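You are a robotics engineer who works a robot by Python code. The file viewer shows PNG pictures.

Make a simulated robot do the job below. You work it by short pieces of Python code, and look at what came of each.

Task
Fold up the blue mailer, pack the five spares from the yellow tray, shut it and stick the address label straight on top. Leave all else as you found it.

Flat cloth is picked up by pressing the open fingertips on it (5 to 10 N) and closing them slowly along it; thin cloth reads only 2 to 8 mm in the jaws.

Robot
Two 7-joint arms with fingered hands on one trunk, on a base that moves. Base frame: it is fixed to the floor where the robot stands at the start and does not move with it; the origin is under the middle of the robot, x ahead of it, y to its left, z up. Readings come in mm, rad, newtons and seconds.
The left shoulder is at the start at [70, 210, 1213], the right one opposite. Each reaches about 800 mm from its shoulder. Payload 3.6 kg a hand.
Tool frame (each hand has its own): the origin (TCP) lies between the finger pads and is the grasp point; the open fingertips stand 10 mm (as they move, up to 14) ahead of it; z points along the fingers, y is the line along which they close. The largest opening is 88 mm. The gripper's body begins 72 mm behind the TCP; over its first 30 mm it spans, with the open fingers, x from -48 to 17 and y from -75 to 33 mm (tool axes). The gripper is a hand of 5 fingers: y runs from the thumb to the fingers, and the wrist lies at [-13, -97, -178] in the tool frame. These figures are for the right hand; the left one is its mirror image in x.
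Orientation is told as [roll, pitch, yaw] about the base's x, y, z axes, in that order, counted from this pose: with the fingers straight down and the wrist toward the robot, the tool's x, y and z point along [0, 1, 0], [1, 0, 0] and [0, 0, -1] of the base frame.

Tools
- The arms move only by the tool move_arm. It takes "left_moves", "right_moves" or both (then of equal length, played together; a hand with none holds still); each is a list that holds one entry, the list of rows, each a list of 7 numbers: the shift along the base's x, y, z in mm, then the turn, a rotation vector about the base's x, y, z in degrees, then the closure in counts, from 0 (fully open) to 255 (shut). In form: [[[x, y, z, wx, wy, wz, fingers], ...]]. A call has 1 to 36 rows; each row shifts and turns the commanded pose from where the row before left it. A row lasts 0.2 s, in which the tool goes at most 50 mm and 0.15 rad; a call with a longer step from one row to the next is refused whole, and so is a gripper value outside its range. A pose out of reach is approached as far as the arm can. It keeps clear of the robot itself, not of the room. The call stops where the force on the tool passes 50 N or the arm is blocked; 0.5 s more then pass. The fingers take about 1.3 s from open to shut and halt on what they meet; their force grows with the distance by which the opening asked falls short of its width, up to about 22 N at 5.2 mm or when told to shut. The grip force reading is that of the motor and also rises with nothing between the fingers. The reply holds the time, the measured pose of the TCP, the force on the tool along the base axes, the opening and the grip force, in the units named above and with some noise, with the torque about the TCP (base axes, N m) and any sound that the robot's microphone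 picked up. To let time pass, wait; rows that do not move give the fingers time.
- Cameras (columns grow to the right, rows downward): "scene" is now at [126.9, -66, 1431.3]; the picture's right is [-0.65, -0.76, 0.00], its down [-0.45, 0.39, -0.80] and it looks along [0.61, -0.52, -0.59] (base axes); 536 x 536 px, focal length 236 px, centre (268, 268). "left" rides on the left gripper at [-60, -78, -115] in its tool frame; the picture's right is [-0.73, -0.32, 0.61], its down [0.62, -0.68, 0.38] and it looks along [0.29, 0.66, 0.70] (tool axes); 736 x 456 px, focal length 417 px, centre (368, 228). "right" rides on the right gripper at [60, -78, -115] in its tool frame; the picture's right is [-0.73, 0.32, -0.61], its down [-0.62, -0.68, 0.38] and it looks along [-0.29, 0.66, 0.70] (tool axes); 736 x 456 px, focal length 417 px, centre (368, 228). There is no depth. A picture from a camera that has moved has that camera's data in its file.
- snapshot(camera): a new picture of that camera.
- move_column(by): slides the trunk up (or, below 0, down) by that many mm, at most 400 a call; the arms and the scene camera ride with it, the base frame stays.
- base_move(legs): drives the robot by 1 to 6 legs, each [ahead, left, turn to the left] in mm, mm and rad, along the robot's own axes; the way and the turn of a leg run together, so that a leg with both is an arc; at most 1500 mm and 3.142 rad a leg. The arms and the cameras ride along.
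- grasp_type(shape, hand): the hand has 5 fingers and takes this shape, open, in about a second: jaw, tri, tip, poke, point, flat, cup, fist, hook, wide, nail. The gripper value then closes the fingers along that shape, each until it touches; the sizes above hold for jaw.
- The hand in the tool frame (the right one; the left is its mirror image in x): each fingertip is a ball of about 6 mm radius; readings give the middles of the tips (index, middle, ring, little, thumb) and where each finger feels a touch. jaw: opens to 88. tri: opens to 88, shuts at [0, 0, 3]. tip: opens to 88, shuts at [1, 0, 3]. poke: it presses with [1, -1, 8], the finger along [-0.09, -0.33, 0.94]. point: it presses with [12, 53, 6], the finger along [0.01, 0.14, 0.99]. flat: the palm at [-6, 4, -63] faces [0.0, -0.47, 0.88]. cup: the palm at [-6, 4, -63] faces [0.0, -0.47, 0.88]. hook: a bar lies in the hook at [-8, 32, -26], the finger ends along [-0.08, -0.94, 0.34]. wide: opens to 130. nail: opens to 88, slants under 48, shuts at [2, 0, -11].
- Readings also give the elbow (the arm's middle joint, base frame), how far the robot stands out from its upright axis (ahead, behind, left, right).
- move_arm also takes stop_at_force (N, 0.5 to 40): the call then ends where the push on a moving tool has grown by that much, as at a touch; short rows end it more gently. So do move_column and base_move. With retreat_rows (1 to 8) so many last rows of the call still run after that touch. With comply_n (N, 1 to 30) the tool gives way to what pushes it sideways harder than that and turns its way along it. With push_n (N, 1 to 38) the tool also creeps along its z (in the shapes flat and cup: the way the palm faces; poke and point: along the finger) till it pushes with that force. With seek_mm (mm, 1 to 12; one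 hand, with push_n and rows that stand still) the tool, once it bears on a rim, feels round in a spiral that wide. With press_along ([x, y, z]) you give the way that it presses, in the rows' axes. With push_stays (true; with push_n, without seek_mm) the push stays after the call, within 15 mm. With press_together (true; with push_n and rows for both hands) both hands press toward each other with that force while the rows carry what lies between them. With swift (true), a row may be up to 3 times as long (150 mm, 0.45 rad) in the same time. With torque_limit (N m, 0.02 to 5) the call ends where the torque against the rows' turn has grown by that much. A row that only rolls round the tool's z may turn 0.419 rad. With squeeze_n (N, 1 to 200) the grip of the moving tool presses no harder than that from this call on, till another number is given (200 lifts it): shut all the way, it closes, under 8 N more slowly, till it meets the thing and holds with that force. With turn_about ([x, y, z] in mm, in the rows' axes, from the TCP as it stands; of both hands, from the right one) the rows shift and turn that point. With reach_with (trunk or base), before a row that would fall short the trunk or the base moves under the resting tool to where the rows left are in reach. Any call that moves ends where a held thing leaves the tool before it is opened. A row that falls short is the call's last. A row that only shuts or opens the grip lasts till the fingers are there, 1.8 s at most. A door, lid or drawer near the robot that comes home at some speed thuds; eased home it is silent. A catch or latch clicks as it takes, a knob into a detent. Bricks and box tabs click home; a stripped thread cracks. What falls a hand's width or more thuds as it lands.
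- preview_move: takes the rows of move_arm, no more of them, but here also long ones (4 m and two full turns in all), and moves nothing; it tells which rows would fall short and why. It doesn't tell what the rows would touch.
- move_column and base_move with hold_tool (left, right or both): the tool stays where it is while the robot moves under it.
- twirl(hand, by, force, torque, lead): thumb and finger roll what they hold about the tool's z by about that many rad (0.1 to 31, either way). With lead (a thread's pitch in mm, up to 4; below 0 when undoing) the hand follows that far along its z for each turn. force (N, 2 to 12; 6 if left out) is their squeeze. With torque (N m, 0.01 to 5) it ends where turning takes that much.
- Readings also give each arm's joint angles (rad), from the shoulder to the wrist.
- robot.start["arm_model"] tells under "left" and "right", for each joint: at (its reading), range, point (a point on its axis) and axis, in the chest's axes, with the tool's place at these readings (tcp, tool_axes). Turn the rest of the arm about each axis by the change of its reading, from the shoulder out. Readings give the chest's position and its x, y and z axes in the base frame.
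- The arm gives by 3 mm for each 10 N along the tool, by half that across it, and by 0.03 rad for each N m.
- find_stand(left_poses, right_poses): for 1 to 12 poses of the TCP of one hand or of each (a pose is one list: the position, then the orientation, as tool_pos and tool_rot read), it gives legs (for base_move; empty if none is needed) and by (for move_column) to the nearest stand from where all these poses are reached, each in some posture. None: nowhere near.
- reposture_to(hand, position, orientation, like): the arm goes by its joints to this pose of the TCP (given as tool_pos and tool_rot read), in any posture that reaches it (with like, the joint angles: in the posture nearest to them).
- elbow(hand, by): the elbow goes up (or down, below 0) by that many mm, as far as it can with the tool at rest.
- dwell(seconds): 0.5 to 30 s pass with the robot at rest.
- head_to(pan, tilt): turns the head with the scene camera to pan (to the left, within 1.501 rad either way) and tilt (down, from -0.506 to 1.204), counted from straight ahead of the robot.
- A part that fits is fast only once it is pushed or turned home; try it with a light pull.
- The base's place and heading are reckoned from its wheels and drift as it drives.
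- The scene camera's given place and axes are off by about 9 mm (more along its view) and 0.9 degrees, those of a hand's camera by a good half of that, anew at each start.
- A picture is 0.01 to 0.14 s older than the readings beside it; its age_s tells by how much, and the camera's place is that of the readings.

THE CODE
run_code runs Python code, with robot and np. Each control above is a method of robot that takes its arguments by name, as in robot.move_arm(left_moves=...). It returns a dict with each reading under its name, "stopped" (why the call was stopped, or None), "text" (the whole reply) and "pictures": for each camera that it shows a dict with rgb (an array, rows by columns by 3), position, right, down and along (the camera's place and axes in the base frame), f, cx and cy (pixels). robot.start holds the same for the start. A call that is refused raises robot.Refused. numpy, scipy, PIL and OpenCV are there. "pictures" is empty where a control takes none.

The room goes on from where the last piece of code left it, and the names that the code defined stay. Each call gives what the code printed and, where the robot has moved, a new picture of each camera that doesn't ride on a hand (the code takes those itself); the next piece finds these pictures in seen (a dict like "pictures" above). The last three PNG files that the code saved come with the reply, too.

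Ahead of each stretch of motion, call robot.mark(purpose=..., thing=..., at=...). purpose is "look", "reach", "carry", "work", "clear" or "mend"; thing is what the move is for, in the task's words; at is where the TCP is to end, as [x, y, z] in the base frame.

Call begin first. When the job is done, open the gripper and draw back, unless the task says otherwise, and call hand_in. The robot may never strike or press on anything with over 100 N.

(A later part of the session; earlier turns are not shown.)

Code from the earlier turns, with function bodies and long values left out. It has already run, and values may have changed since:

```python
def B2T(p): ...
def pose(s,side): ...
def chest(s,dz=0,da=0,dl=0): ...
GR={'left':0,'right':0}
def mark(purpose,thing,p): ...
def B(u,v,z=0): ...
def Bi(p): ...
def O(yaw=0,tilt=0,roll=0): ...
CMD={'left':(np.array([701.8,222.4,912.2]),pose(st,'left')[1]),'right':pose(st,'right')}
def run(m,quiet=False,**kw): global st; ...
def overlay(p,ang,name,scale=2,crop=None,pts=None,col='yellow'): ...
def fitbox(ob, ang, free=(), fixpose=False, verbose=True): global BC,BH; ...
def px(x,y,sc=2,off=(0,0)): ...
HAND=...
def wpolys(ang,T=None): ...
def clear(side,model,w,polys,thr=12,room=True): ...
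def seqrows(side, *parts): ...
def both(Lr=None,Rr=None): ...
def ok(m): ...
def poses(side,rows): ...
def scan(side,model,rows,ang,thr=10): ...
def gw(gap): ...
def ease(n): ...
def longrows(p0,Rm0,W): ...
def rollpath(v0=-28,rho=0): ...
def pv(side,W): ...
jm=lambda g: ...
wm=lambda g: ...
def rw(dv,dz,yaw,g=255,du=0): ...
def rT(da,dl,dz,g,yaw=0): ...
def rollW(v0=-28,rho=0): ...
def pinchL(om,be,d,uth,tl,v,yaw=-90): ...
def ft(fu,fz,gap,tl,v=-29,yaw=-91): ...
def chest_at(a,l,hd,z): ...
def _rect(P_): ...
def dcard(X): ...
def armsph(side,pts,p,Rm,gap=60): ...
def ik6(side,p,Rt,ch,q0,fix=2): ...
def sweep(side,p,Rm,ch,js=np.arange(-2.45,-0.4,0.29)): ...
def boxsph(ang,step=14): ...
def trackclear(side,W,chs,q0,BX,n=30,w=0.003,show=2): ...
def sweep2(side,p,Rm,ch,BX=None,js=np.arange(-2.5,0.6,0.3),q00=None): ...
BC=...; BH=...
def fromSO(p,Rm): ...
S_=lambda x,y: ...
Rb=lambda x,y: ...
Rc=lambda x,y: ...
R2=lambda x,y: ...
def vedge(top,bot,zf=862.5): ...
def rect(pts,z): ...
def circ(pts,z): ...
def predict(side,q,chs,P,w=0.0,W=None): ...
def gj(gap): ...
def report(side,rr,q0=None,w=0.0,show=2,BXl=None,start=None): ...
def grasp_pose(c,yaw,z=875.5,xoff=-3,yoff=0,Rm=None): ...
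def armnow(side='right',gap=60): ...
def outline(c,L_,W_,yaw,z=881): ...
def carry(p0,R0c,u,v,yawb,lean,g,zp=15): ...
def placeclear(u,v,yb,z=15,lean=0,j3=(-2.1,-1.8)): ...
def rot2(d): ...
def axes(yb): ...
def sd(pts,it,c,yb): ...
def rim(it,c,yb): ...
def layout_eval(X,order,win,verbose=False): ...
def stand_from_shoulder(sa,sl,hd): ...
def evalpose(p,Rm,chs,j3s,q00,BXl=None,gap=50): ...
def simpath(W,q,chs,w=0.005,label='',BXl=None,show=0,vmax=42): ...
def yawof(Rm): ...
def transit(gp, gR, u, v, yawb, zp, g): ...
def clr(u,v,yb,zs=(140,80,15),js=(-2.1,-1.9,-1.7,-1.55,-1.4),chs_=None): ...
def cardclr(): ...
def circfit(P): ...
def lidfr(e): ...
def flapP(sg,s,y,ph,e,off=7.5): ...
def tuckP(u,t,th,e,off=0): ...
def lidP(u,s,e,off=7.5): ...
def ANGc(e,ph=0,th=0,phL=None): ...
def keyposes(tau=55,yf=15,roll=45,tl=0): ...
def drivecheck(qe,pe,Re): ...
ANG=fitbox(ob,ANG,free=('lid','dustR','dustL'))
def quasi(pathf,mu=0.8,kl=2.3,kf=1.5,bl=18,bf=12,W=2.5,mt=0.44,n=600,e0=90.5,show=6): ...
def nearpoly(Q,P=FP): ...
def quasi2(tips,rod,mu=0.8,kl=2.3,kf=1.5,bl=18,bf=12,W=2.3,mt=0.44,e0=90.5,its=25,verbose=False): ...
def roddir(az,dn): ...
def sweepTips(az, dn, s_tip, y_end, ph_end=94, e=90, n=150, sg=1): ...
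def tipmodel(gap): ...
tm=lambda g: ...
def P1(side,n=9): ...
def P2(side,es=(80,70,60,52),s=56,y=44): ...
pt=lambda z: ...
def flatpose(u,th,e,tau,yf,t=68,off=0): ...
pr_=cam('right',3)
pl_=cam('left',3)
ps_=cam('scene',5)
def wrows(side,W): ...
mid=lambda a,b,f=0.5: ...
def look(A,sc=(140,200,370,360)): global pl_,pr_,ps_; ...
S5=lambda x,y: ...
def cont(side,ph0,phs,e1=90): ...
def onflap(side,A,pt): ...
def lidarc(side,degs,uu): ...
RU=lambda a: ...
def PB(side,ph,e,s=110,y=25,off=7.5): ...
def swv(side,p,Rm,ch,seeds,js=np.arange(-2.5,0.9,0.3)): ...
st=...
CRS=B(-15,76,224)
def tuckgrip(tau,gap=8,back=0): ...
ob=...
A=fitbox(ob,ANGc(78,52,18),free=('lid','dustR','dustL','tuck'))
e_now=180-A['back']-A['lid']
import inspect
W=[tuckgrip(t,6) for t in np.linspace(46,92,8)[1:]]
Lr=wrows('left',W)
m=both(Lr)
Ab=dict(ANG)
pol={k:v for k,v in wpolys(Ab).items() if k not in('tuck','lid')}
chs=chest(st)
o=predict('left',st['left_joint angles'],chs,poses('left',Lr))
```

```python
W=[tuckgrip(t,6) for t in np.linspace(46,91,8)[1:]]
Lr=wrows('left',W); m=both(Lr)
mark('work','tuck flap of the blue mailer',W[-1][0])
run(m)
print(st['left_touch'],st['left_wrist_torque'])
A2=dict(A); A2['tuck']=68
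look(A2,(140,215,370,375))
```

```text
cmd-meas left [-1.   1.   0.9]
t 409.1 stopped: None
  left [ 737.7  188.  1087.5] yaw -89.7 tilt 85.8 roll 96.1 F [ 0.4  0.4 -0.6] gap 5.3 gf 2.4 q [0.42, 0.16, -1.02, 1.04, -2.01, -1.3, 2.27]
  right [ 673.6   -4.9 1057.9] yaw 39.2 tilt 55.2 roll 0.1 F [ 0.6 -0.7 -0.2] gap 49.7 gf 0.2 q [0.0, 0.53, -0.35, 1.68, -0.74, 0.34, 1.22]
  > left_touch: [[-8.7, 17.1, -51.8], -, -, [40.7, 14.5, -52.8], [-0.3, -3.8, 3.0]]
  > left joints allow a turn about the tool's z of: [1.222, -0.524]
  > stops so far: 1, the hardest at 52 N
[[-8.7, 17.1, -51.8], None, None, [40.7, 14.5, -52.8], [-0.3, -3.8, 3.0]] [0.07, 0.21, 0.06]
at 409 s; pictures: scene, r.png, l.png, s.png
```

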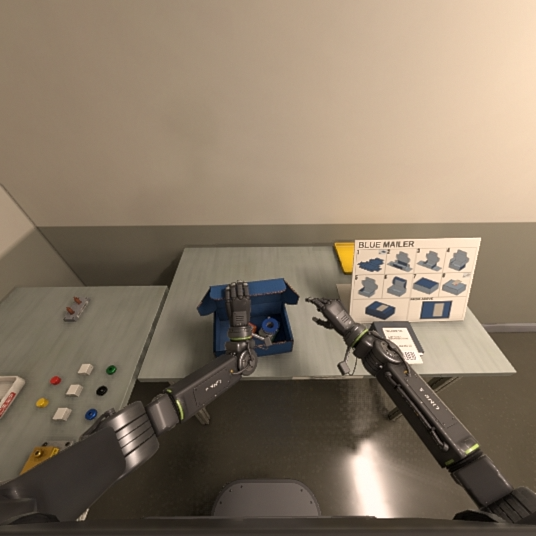

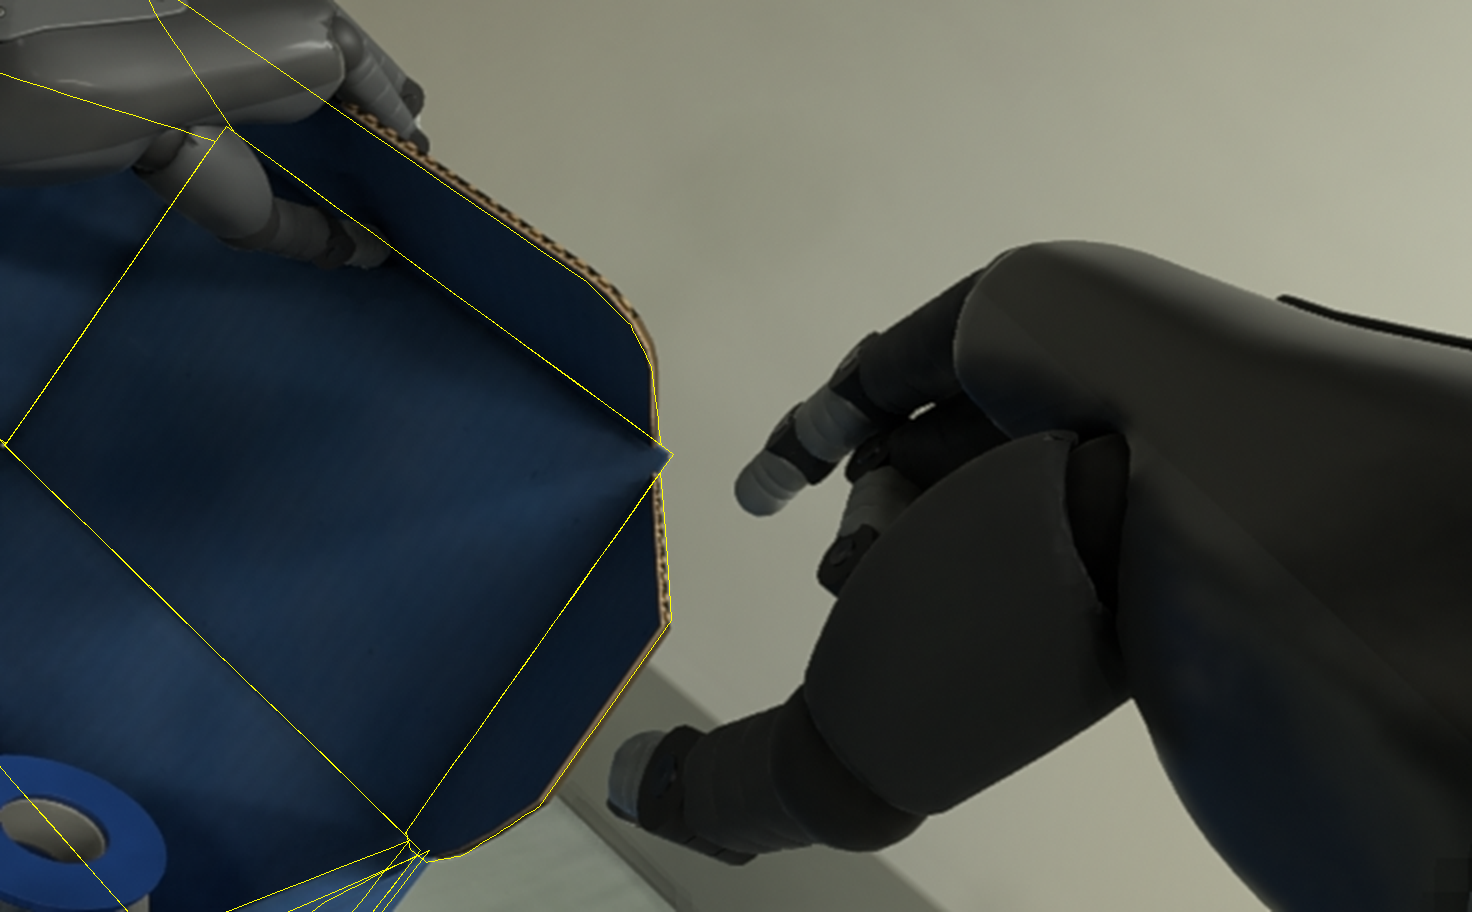

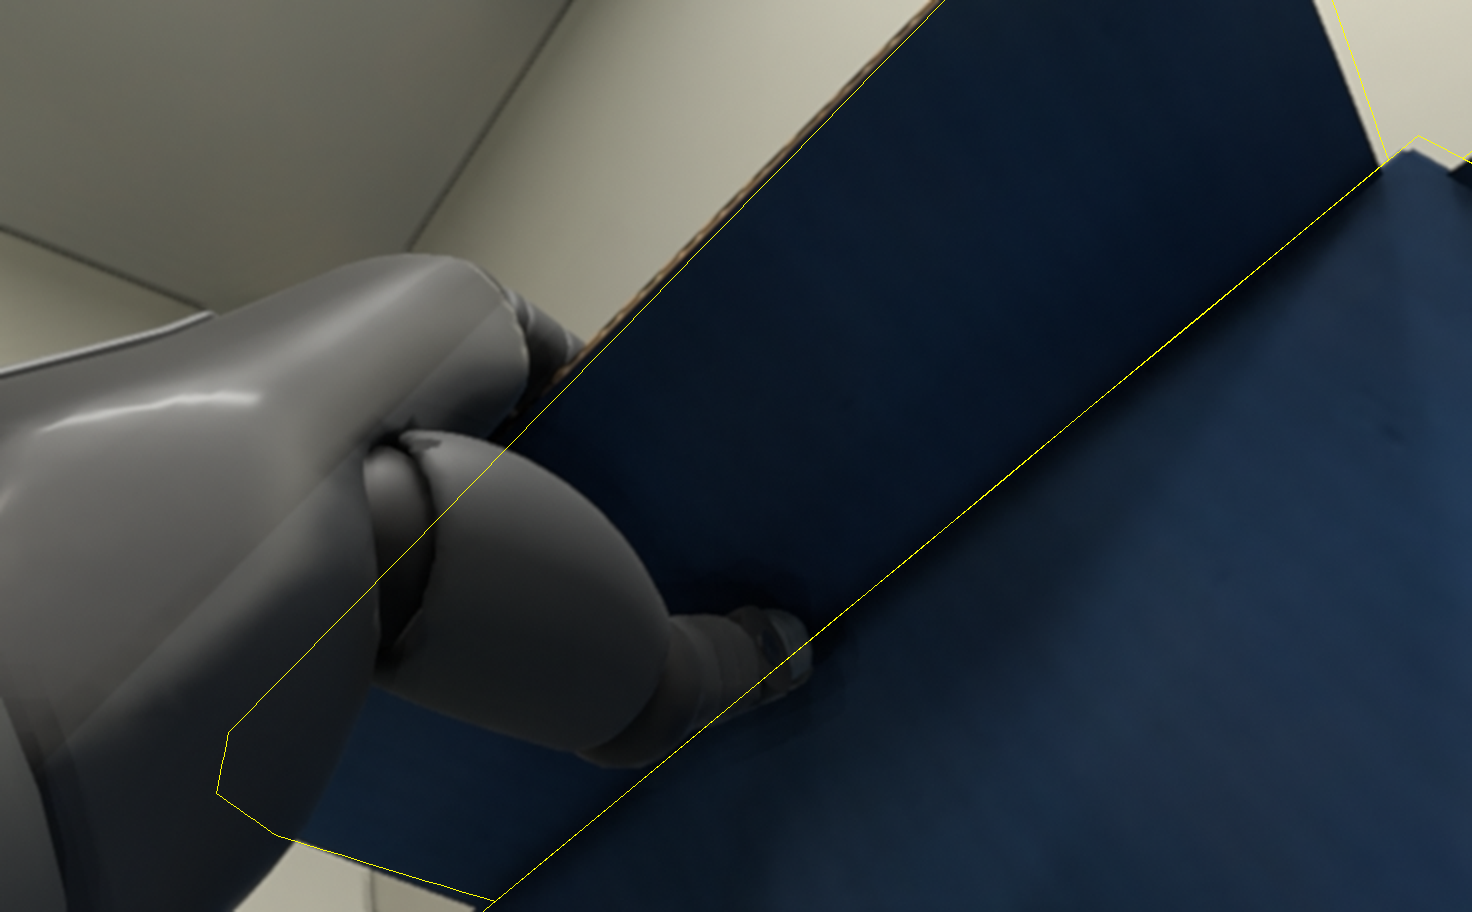

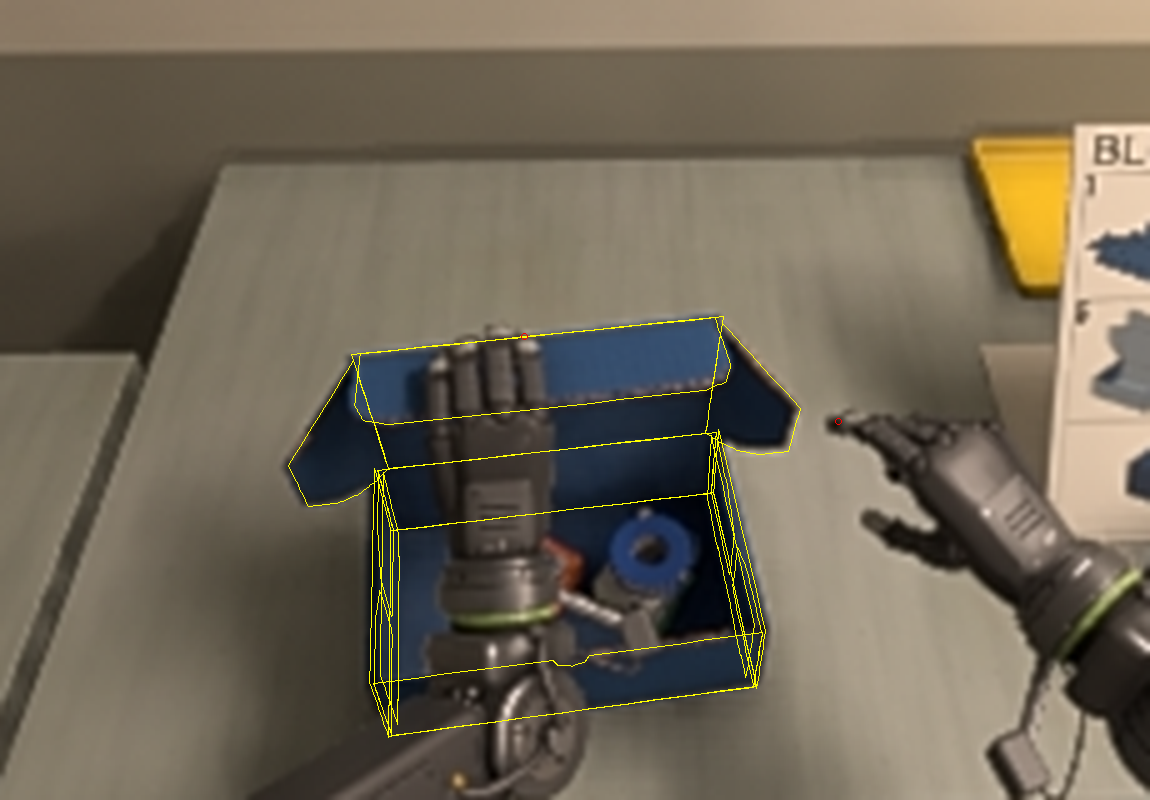

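```python
Wr=[tuckgrip(83,6),tuckgrip(75,6),tuckgrip(67,10),tuckgrip(59.5,22),tuckgrip(53,34),tuckgrip(52,40,12),tuckgrip(52,44,38),tuckgrip(52,48,66)]
Lr=wrows('left',Wr)
keep=CMD['left']; gk=GR['left']; CMD['left']=Wr[-1][:2]; GR['left']=Wr[-1][2]
pre=PB('left',40,88,off=34)
w1=tuckgrip(52,50,84); 
mid=(B(-120,-28,290),O(-20,53),gw(50))
mid2=(B(-178,5,235),O(-31,55),gw(50))
L2=seqrows('left',([w1,mid,mid2,pre],dict(vmax=36)))
CMD['left']=keep; GR['left']=gk
Lr2=Lr+L2; m=both(Lr2); ok(m)
print('pre',np.round(Bi(pre[0])),'w1',np.round(Bi(w1[0])))
for lid,tk in((0,33),(6,36)):
    Ab=dict(ANG); Ab.update(lid=lid,tuck=tk); print('lid',lid); scan('left',wm,Lr2,Ab,12)
report('left',Lr2,show=3)
print(np.round(np.array(Lr2),1))
```

```text
19 rows: every row is in reach
pre [-166.   68.  163.] w1 [-17. -22. 288.]
lid 0
l 1 [-16.  40. 232.] [(10, 'tip2', 'tuck'), (11, 'tip1', 'tuck'), (11, 'tip3', 'tuck')]
l 2 [-16.  42. 233.] [(6, 'tip2', 'tuck'), (6, 'tip3', 'tuck'), (7, 'tip1', 'tuck'), (8, 'dip2', 'tuck'), (9, 'dip1', 'tuck')]
l 3 [-16.  43. 235.] [(-2, 'tip2', 'tuck'), (-2, 'tip3', 'tuck'), (-1, 'dip2', 'tuck'), (-1, 'dip3', 'tuck'), (-1, 'tip1', 'tuck')]
l 4 [-16.  44. 236.] [(-7, 'dip4', 'tuck'), (-6, 'tip4', 'tuck'), (-5, 'dip1', 'tuck'), (-4, 'dip2', 'tuck'), (-4, 'dip3', 'tuck')]
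l 5 [-16.  35. 243.] [(-6, 'dip1', 'tuck'), (-6, 'tip4', 'tuck'), (-5, 'dip2', 'tuck'), (-4, 'dip3', 'tuck'), (-4, 'tip1', 'tuck')]
l 6 [-16.  14. 259.] [(-2, 'tip2', 'tuck'), (-1, 'tip1', 'tuck'), (-1, 'tip3', 'tuck'), (12, 'tip4', 'tuck')]
lid 6
l 0 [-16.  39. 230.] [(-5, 'tip2', 'tuck'), (-4, 'tip1', 'tuck'), (-4, 'tip3', 'tuck'), (-1, 'dip2', 'tuck'), (0, 'dip3', 'tuck')]
l 1 [-16.  40. 232.] [(-6, 'tip1', 'tuck'), (-5, 'dip2', 'tuck'), (-5, 'dip3', 'tuck'), (-5, 'tip2', 'tuck'), (-5, 'tip3', 'tuck')]
l 2 [-16.  42. 233.] [(-7, 'dip4', 'tuck'), (-5, 'tip4', 'tuck'), (-4, 'pip1', 'tuck'), (-3, 'dip1', 'tuck'), (-3, 'pip2', 'tuck')]
l 3 [-16.  43. 235.] [(4, 'dip4', 'tuck'), (4, 'tip4', 'tuck'), (6, 'dip1', 'tuck'), (6, 'tip1', 'tuck'), (7, 'dip2', 'tuck')]
2 [ 740.  189. 1093.] [ 0.3  0.2 -0.8  1.5 -1.6 -0.9  1.8] e0 m0.53 elb [ 322.  380. 1111.] card 345(36) lid-arm 89 hand -2(1) wall 433
5 [ 733.  189. 1103.] [ 0.2  0.2 -0.7  1.7 -1.1 -0.8  1.2] e0 m0.58 elb [ 311.  373. 1106.] card 363(36) lid-arm 82 hand 9(10) wall 432
8 [ 677.  183. 1147.] [ 0.1  0.2 -0.7  2.  -1.  -1.   1. ] e0 m0.45 elb [ 281.  380. 1100.] card 393(13) lid-arm 142 hand 25(3) wall 486
11 [ 657.  273. 1150.] [-0.   0.7 -0.5  2.2 -0.7 -0.6  1.2] e0 m0.33 elb [ 244.  514. 1147.] card 480(13) lid-arm 157 hand 37(0) wall 504
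14 [ 680.  345. 1098.] [-0.1  0.6 -0.2  1.9 -0.9  0.1  1.4] e0 m0.66 elb [ 216.  505. 1140.] card 529(13) lid-arm 142 hand 43(12) wall 478
17 [ 734.  343. 1034.] [ 0.1  0.4 -0.1  1.4 -0.9  0.4  1.2] e0 m0.76 elb [ 271.  441. 1113.] card 508(13) lid-arm 86 hand 33(13) wall 423
18 [ 746.  342. 1023.] [ 0.1  0.3 -0.1  1.3 -0.9  0.5  1.2] e0 m0.72 elb [ 286.  431. 1112.] card 504(13) lid-arm 77 hand 35(13) wall 412
min card, box-arm, box-hand, wall [330.  62.  -2. 412.]
[[  0.7  -0.2   1.8   2.2   7.7  -0.  243.2]
 [  0.9  -0.3   1.7   2.2   7.7   0.  243.2]
 [  1.2  -0.3   1.5   2.2   7.7  -0.  235.4]
 [  1.3  -0.4   1.3   2.    7.2  -0.  211.8]
 [  1.2  -0.3   1.    1.8   6.3   0.  188.3]
 [ -8.8   2.7   7.5   0.3   1.    0.  176.5]
 [-19.6   6.   16.    0.    0.    0.  168.7]
 [-21.1   6.4  17.2   0.    0.    0.  160.8]
 [-13.2   4.   11.   -0.    0.    0.  157.1]
 [ -2.8  18.3   1.5  -0.8   0.1  -4.9 156.9]
 [  8.4  36.4   0.8  -0.9   0.1  -5.  156.9]
 [ 12.2  36.6   0.3  -0.9   0.1  -5.  156.9]
 [ 12.9  25.6  -5.1  -0.6  -0.3  -4.3 156.9]
 [ 19.4  22.2 -21.4  -0.5  -0.5  -3.9 156.9]
 [ 17.4   9.  -25.5  -0.5  -0.5  -3.9 156.9]
 [ 13.6  -5.7 -21.9  -0.1  -0.1  -1.2 156.9]
 [ 18.2  -8.6 -23.    0.    0.   -0.7 156.9]
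 [ 17.   -9.  -19.3   0.    0.   -0.6 156.9]
 [ 10.2  -6.  -11.2  -0.   -0.   -0.3 156.9]]
at 409 s; pictures: scene
```

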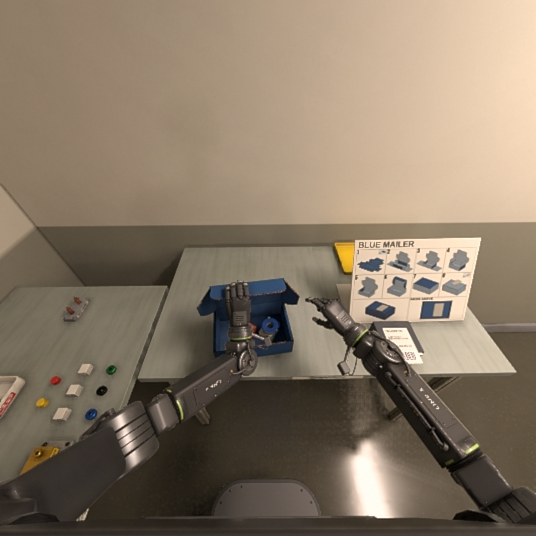

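```python
Wr=[tuckgrip(83,6),tuckgrip(75,6),tuckgrip(67,14),tuckgrip(59.5,32),tuckgrip(53,50),tuckgrip(52,62,12),tuckgrip(52,62,38),tuckgrip(52,58,66)]
Lr=wrows('left',Wr)
keep=CMD['left']; gk=GR['left']; CMD['left']=Wr[-1][:2]; GR['left']=Wr[-1][2]
w1=tuckgrip(52,56,82)
L2=seqrows('left',([w1,mid,mid2,pre],dict(vmax=36)))
CMD['left']=keep; GR['left']=gk
Lr2=Lr+L2; m=both(Lr2)
if ok(m):
    mark('clear','tuck flap of the blue mailer',pre[0])
    run(m)
    A2=dict(ANG); A2.update(lid=3,tuck=33)
    look(A2,(140,215,370,375))
```

```text
19 rows: every row is in reach
  cmd-meas left [-0.9 -1.6  0. ]
t 413.6 stopped: None
  left [ 747.   343.3 1022.6] yaw -25.7 tilt 54.8 roll -0.4 F [-1.1  0.1  0.5] gap 50.6 gf 0.1 q [0.12, 0.29, -0.03, 1.32, -0.99, 0.52, 1.26]
  right [ 672.1   -4.7 1058.2] yaw 39.2 tilt 55.2 roll 0.0 F [-0.2 -0.4  1. ] gap 49.7 gf 0.1 q [0.0, 0.53, -0.35, 1.68, -0.74, 0.34, 1.22]
  > left joints allow a turn about the tool's z of: [4.014, -2.443]
  > stops so far: 1, the hardest at 52 N
at 414 s; pictures: scene, r.png, l.png, s.png
```

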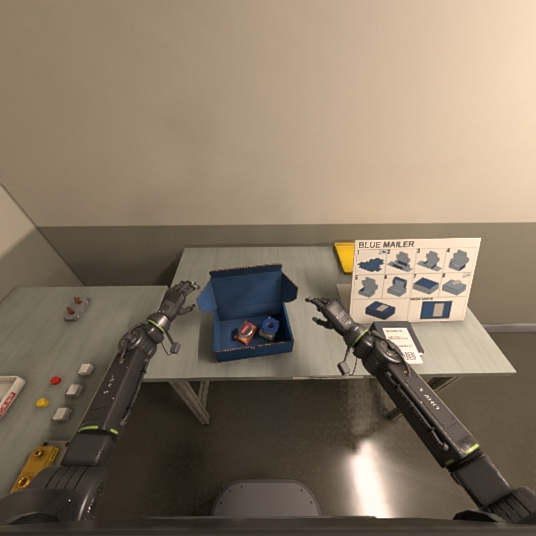

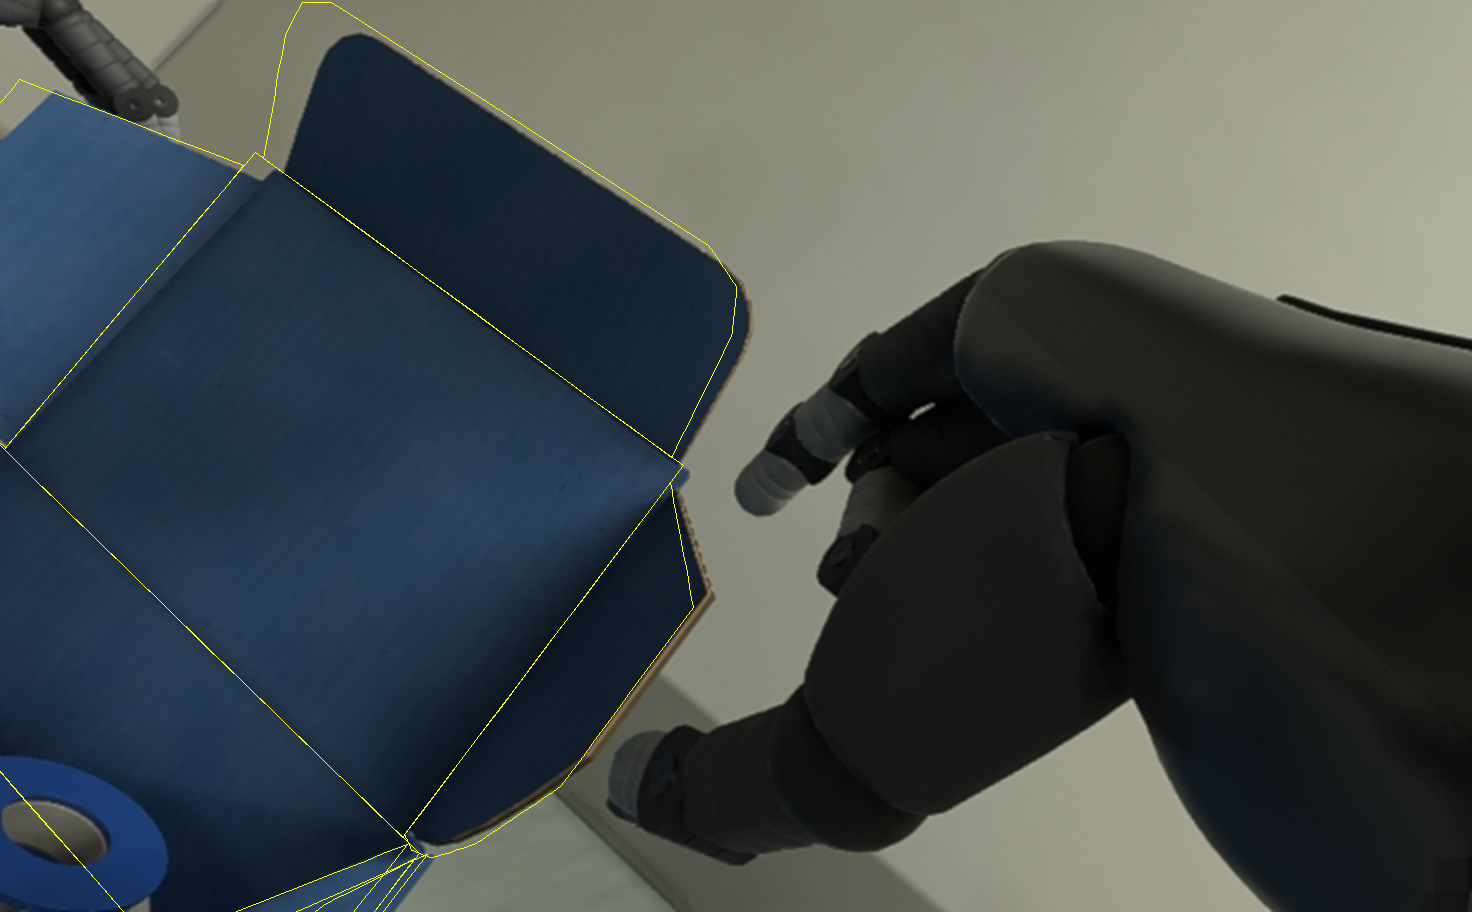

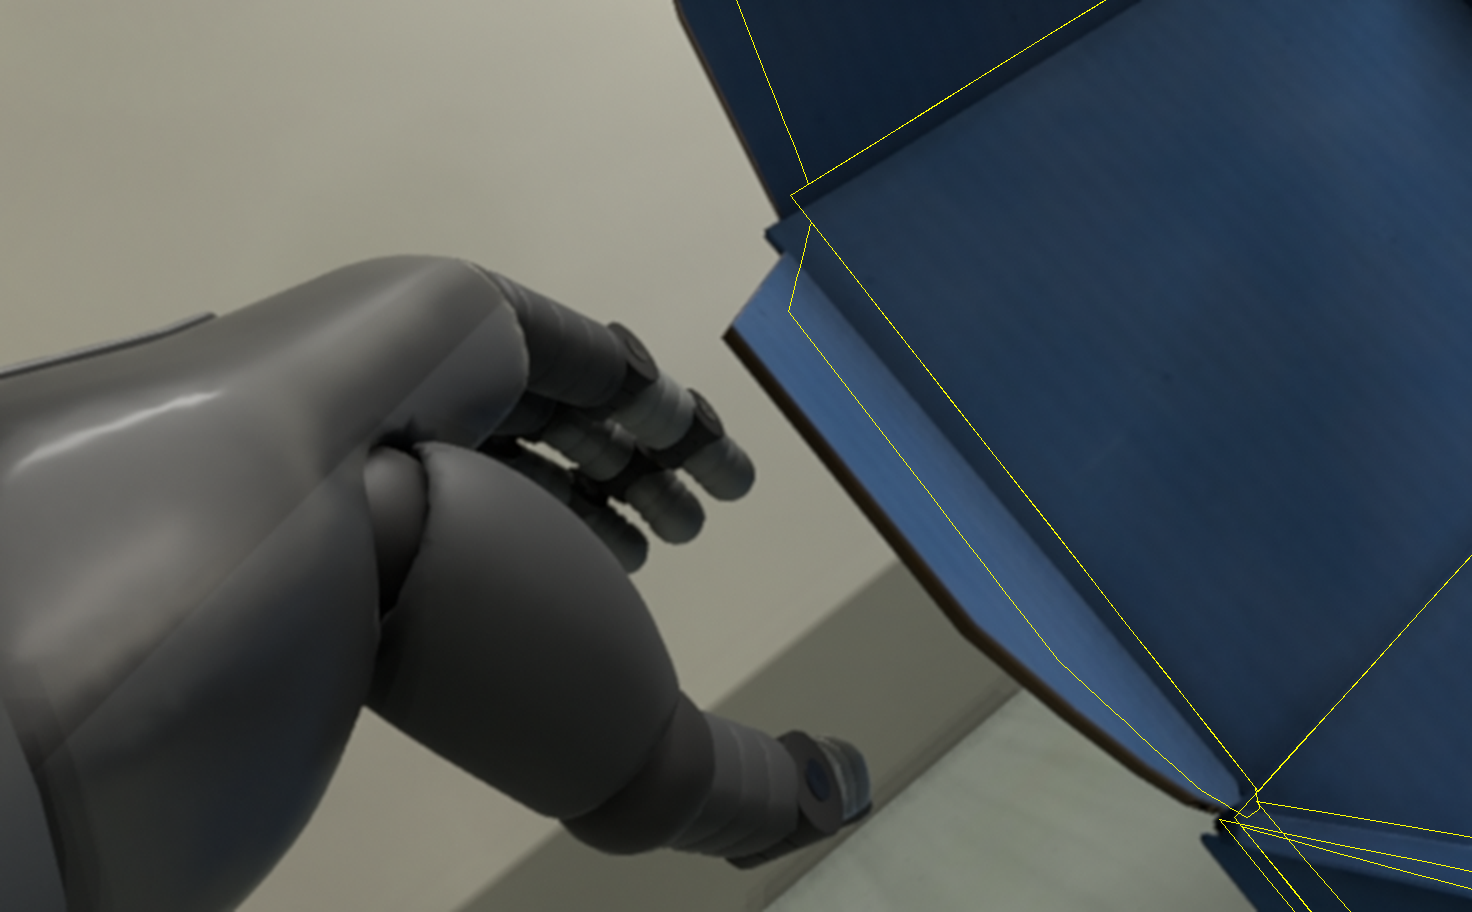

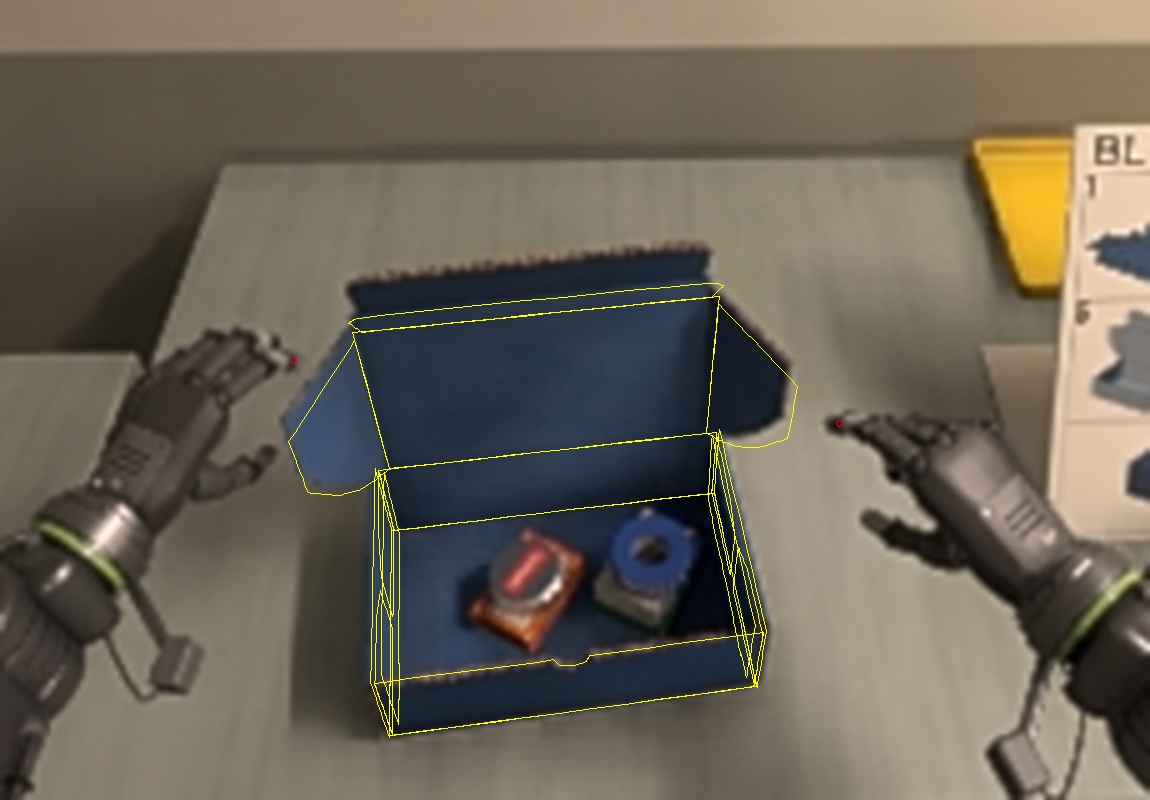

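```python
h=lambda x,y:(x/2,y/2)
ob=[(pr_,('lid',2),h(689,474)),(pr_,('lid',3),h(262,180)),(pr_,('dustR',5),h(711,597)),(pr_,('dustR',4),h(590,761)),(pr_,('dustL',5),h(55,93)),
    (pr_,('tuck',2),h(748,335)),(pr_,('tuck',7),h(321,68)),(pr_,('lid',1),h(412,833)),
    (pl_,('lid',3),h(768,234)),(pl_,('dustL',5),h(727,334)),(pl_,('dustL',4),h(967,629)),(pl_,('dustL',0),h(1240,810)),
    (ps_,('front',0),S5(389,738)),(ps_,('front',1),S5(757,687)),(ps_,('front',5),S5(570,664)),(ps_,('dustL',5),S5(281,420)),(ps_,('dustR',5),S5(793,366))]
A=fitbox(ob,A2,('lid','dustR','dustL','tuck'))
overlay(pr_,A,'r.png',2); overlay(pl_,A,'l.png',2); overlay(ps_,A,'s.png',5,(140,215,370,375))
```

```text
BC [701.  170.3 860. ] BH 8.0 {'front': 89.0, 'back': 90.2, 'earBR': 90, 'earFR': 90, 'outR': 90, 'inR': 180, 'lid': -3.0, 'earBL': 90, 'earFL': 90, 'outL': 90, 'inL': 180, 'dustR': 49.7, 'dustL': 50.0, 'tuck': 29.9} res [-1.5 -0.2  7.1 -4.1  1.1 -0.6 -2.9  1.8  1.9 -1.6 -3.2  7.7  1.1 -0.8 -6.  -0.7 -0.1  3.1  0.5  1.6  9.2  9.6  3.6 -7.3  0.7 -0.8 -2.2 -0.9  0.2  0.4  0.4
 -0.6 -0.4 -2.1]
at 414 s; pictures: r.png, l.png, s.png
```

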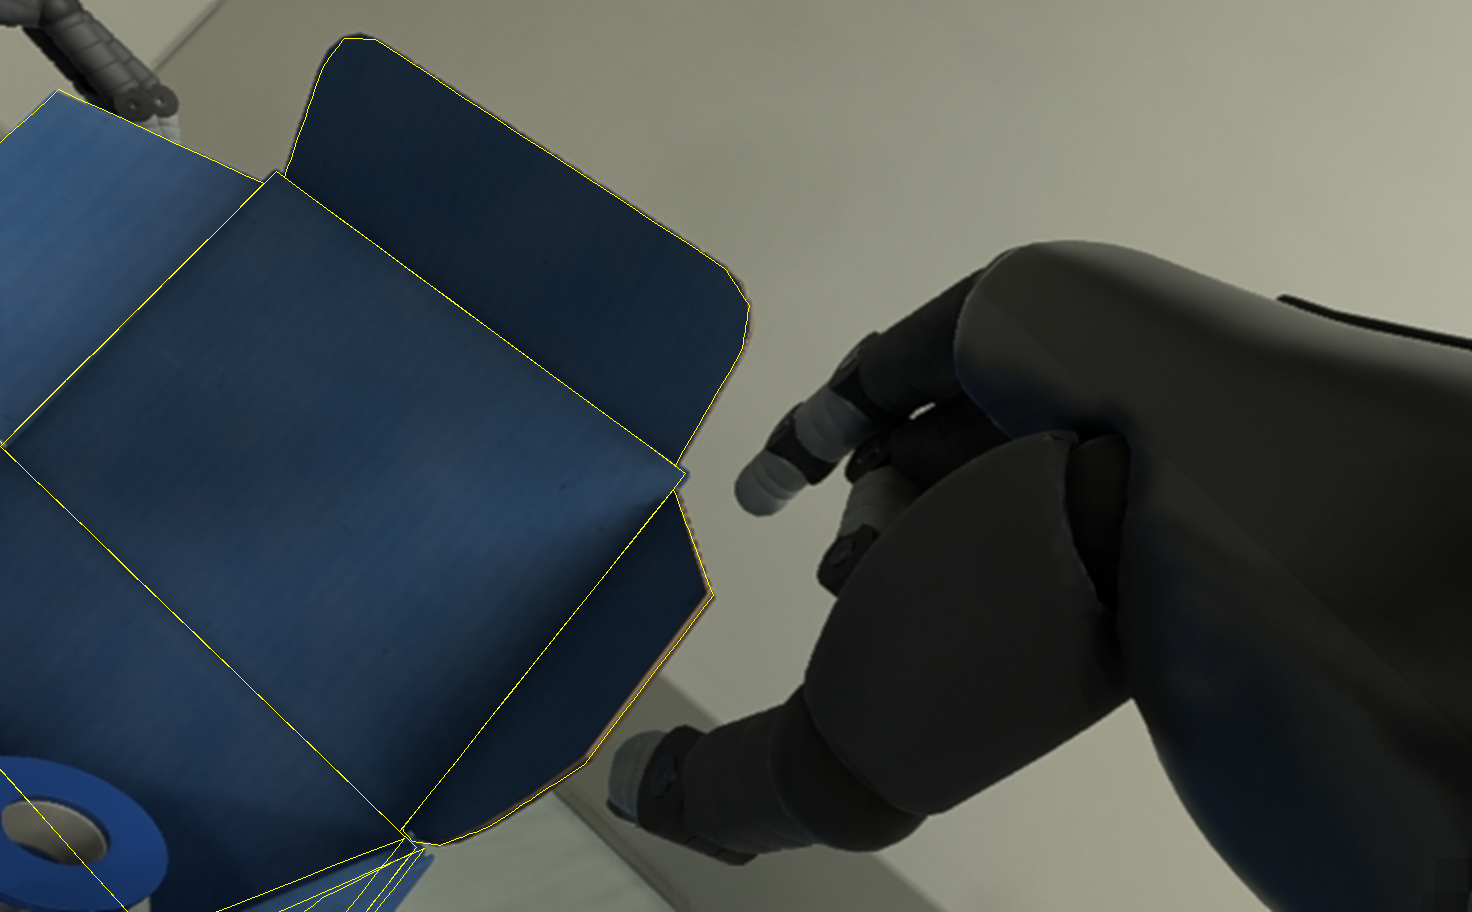

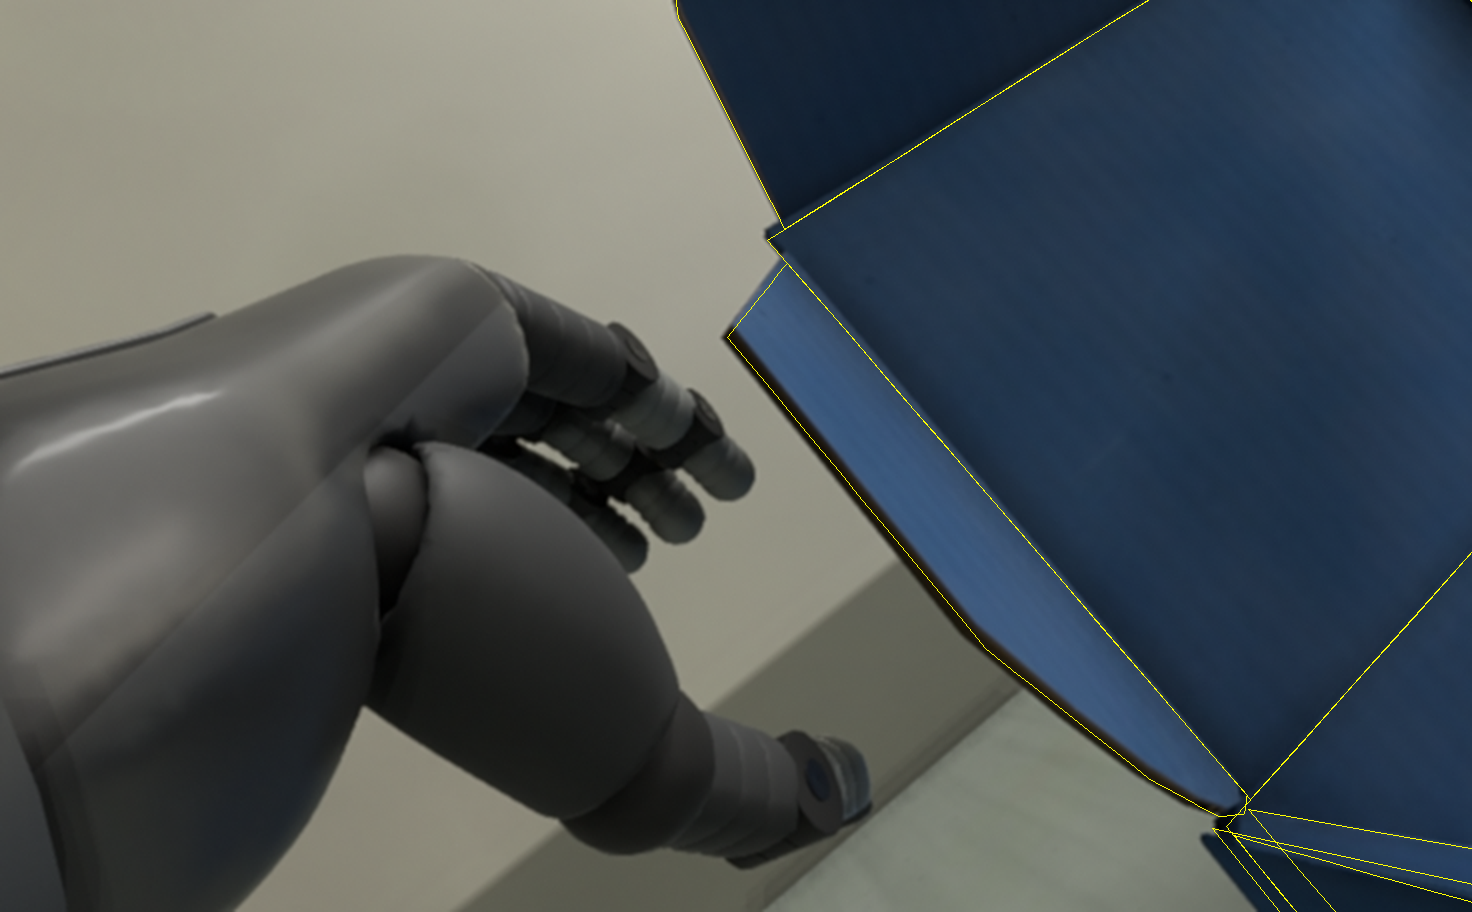

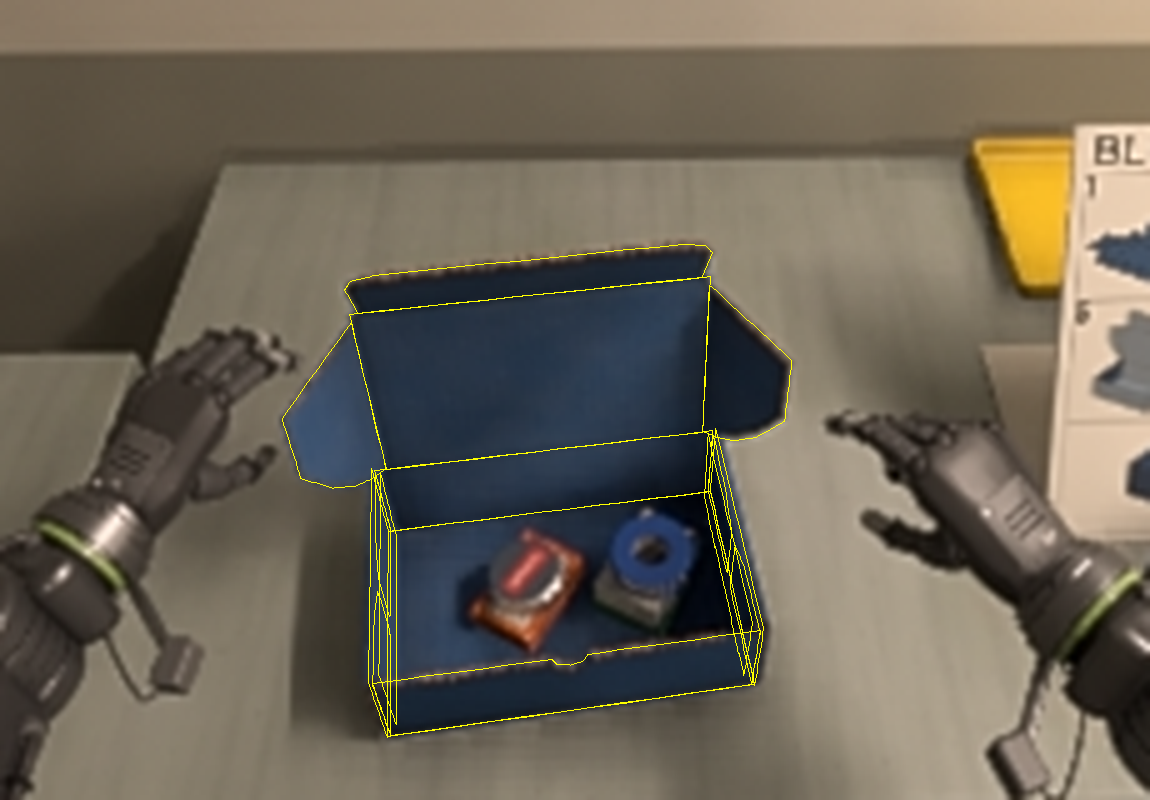

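```python
ANG.update(A); e0=180-A['back']-A['lid']; print(e0)
RRb=O(35,55); RLb=O(-33,55)
print(st['left_fingertips'],st['right_fingertips'])
thR=np.array(st['right_fingertips'][4]); thL=np.array(st['left_fingertips'][4])
def tipsat(side,w,Aa):
    ft=np.array(st[side+'_fingertips']); return [np.round(onflap(side,Aa,Bi(w[0]+w[1]@ft[i]))).tolist() for i in ((0,4) if side=='right' else (0,1,2,3,4))]
for ph,y in [(30,27),(40,26),(50,25),(60,24),(70,23),(80,22),(90,21),(100,20)]:
    Aa=ANGc(e0,max(ph,50),30)
    print(ph,'R',tipsat('right',PB('right',ph,e0,y=y),Aa),'L',tipsat('left',PB('left',ph,e0,y=y),Aa))
for e in (80,65,50,35,25):
    Aa=ANGc(e,97,30); pol=wpolys(Aa)
    for side,md in(('right',tm),('left',wm)):
        w=PB(side,97,e,y=20); print(e,side,np.round(Bi(w[0])),clear(side,md(w[2]),w,pol,14)[:6])
```

```text
92.8
[[-5.2, 32.0, 3.1], [8.8, 30.7, 3.5], [22.7, 31.6, 0.9], [36.2, 33.1, -10.9], [-0.3, -32.0, 2.6]] [[-0.3, 29.6, 2.7], [-7.9, -3.6, -40.2], [-21.8, -5.8, -46.2], [-30.4, -7.1, -50.8], [0.2, -31.7, 3.1]]
30 R [[109.0, 24.0, 16.0], [57.0, 57.0, 14.0]] L [[111.0, 22.0, 16.0], [110.0, 24.0, 30.0], [112.0, 28.0, 44.0], [120.0, 38.0, 56.0], [57.0, 58.0, 18.0]]
40 R [[109.0, 25.0, 12.0], [57.0, 58.0, 10.0]] L [[111.0, 24.0, 12.0], [110.0, 26.0, 26.0], [112.0, 29.0, 39.0], [120.0, 40.0, 51.0], [57.0, 59.0, 14.0]]
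50 R [[109.0, 26.0, 7.0], [57.0, 59.0, 5.0]] L [[111.0, 24.0, 7.0], [110.0, 26.0, 21.0], [112.0, 30.0, 35.0], [120.0, 41.0, 47.0], [57.0, 60.0, 9.0]]
60 R [[109.0, 25.0, 7.0], [57.0, 58.0, 11.0]] L [[111.0, 23.0, 7.0], [110.0, 23.0, 21.0], [112.0, 24.0, 35.0], [120.0, 32.0, 49.0], [57.0, 58.0, 15.0]]
70 R [[109.0, 24.0, 7.0], [57.0, 55.0, 17.0]] L [[111.0, 22.0, 7.0], [110.0, 20.0, 21.0], [112.0, 18.0, 35.0], [120.0, 24.0, 50.0], [57.0, 55.0, 21.0]]
80 R [[109.0, 23.0, 8.0], [57.0, 52.0, 22.0]] L [[111.0, 22.0, 7.0], [110.0, 16.0, 20.0], [112.0, 13.0, 34.0], [120.0, 16.0, 49.0], [57.0, 51.0, 27.0]]
90 R [[109.0, 22.0, 8.0], [57.0, 48.0, 27.0]] L [[111.0, 21.0, 7.0], [110.0, 13.0, 19.0], [112.0, 7.0, 31.0], [120.0, 8.0, 48.0], [57.0, 46.0, 31.0]]
100 R [[109.0, 21.0, 8.0], [57.0, 43.0, 32.0]] L [[111.0, 20.0, 7.0], [110.0, 10.0, 17.0], [112.0, 2.0, 29.0], [120.0, -0.0, 45.0], [57.0, 41.0, 35.0]]
80 right [126.  20. 157.] [(1, 'tip1', 'dustR'), (6, 'dip1', 'dustR')]
80 left [-130.   22.  157.] [(2, 'tip1', 'dustL'), (8, 'dip1', 'dustL'), (12, 'tip2', 'dustL')]
65 right [126.  -6. 143.] [(1, 'tip1', 'dustR'), (6, 'dip1', 'dustR')]
65 left [-130.   -4.  143.] [(2, 'tip1', 'dustL'), (7, 'dip1', 'dustL'), (12, 'tip2', 'dustL')]
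50 right [126. -28. 123.] [(1, 'tip1', 'dustR'), (5, 'dip1', 'dustR')]
50 left [-130.  -25.  123.] [(2, 'tip1', 'dustL'), (7, 'dip1', 'dustL'), (12, 'tip2', 'dustL')]
35 right [126. -43.  98.] [(1, 'tip1', 'dustR'), (4, 'dip1', 'dustR'), (10, 'th', 'outR'), (11, 'dip1', 'lid'), (11, 'pip1', 'lid'), (12, 'pip1', 'dustR')]
35 left [-130.  -40.   98.] [(2, 'tip1', 'dustL'), (6, 'dip1', 'dustL'), (12, 'dip1', 'lid'), (13, 'tip2', 'dustL'), (14, 'pip1', 'lid'), (14, 'th', 'outL')]
25 right [126. -49.  80.] [(1, 'tip1', 'dustR'), (4, 'dip1', 'dustR'), (9, 'dip1', 'lid'), (9, 'pip1', 'dustR'), (9, 'pip1', 'lid'), (10, 'th', 'outR')]
25 left [-130.  -47.   80.] [(2, 'tip1', 'dustL'), (6, 'dip1', 'dustL'), (10, 'dip1', 'lid'), (12, 'pip1', 'dustL'), (12, 'pip1', 'lid'), (13, 'tip2', 'dustL')]
at 414 s; pictures: none, as the robot has not moved
```

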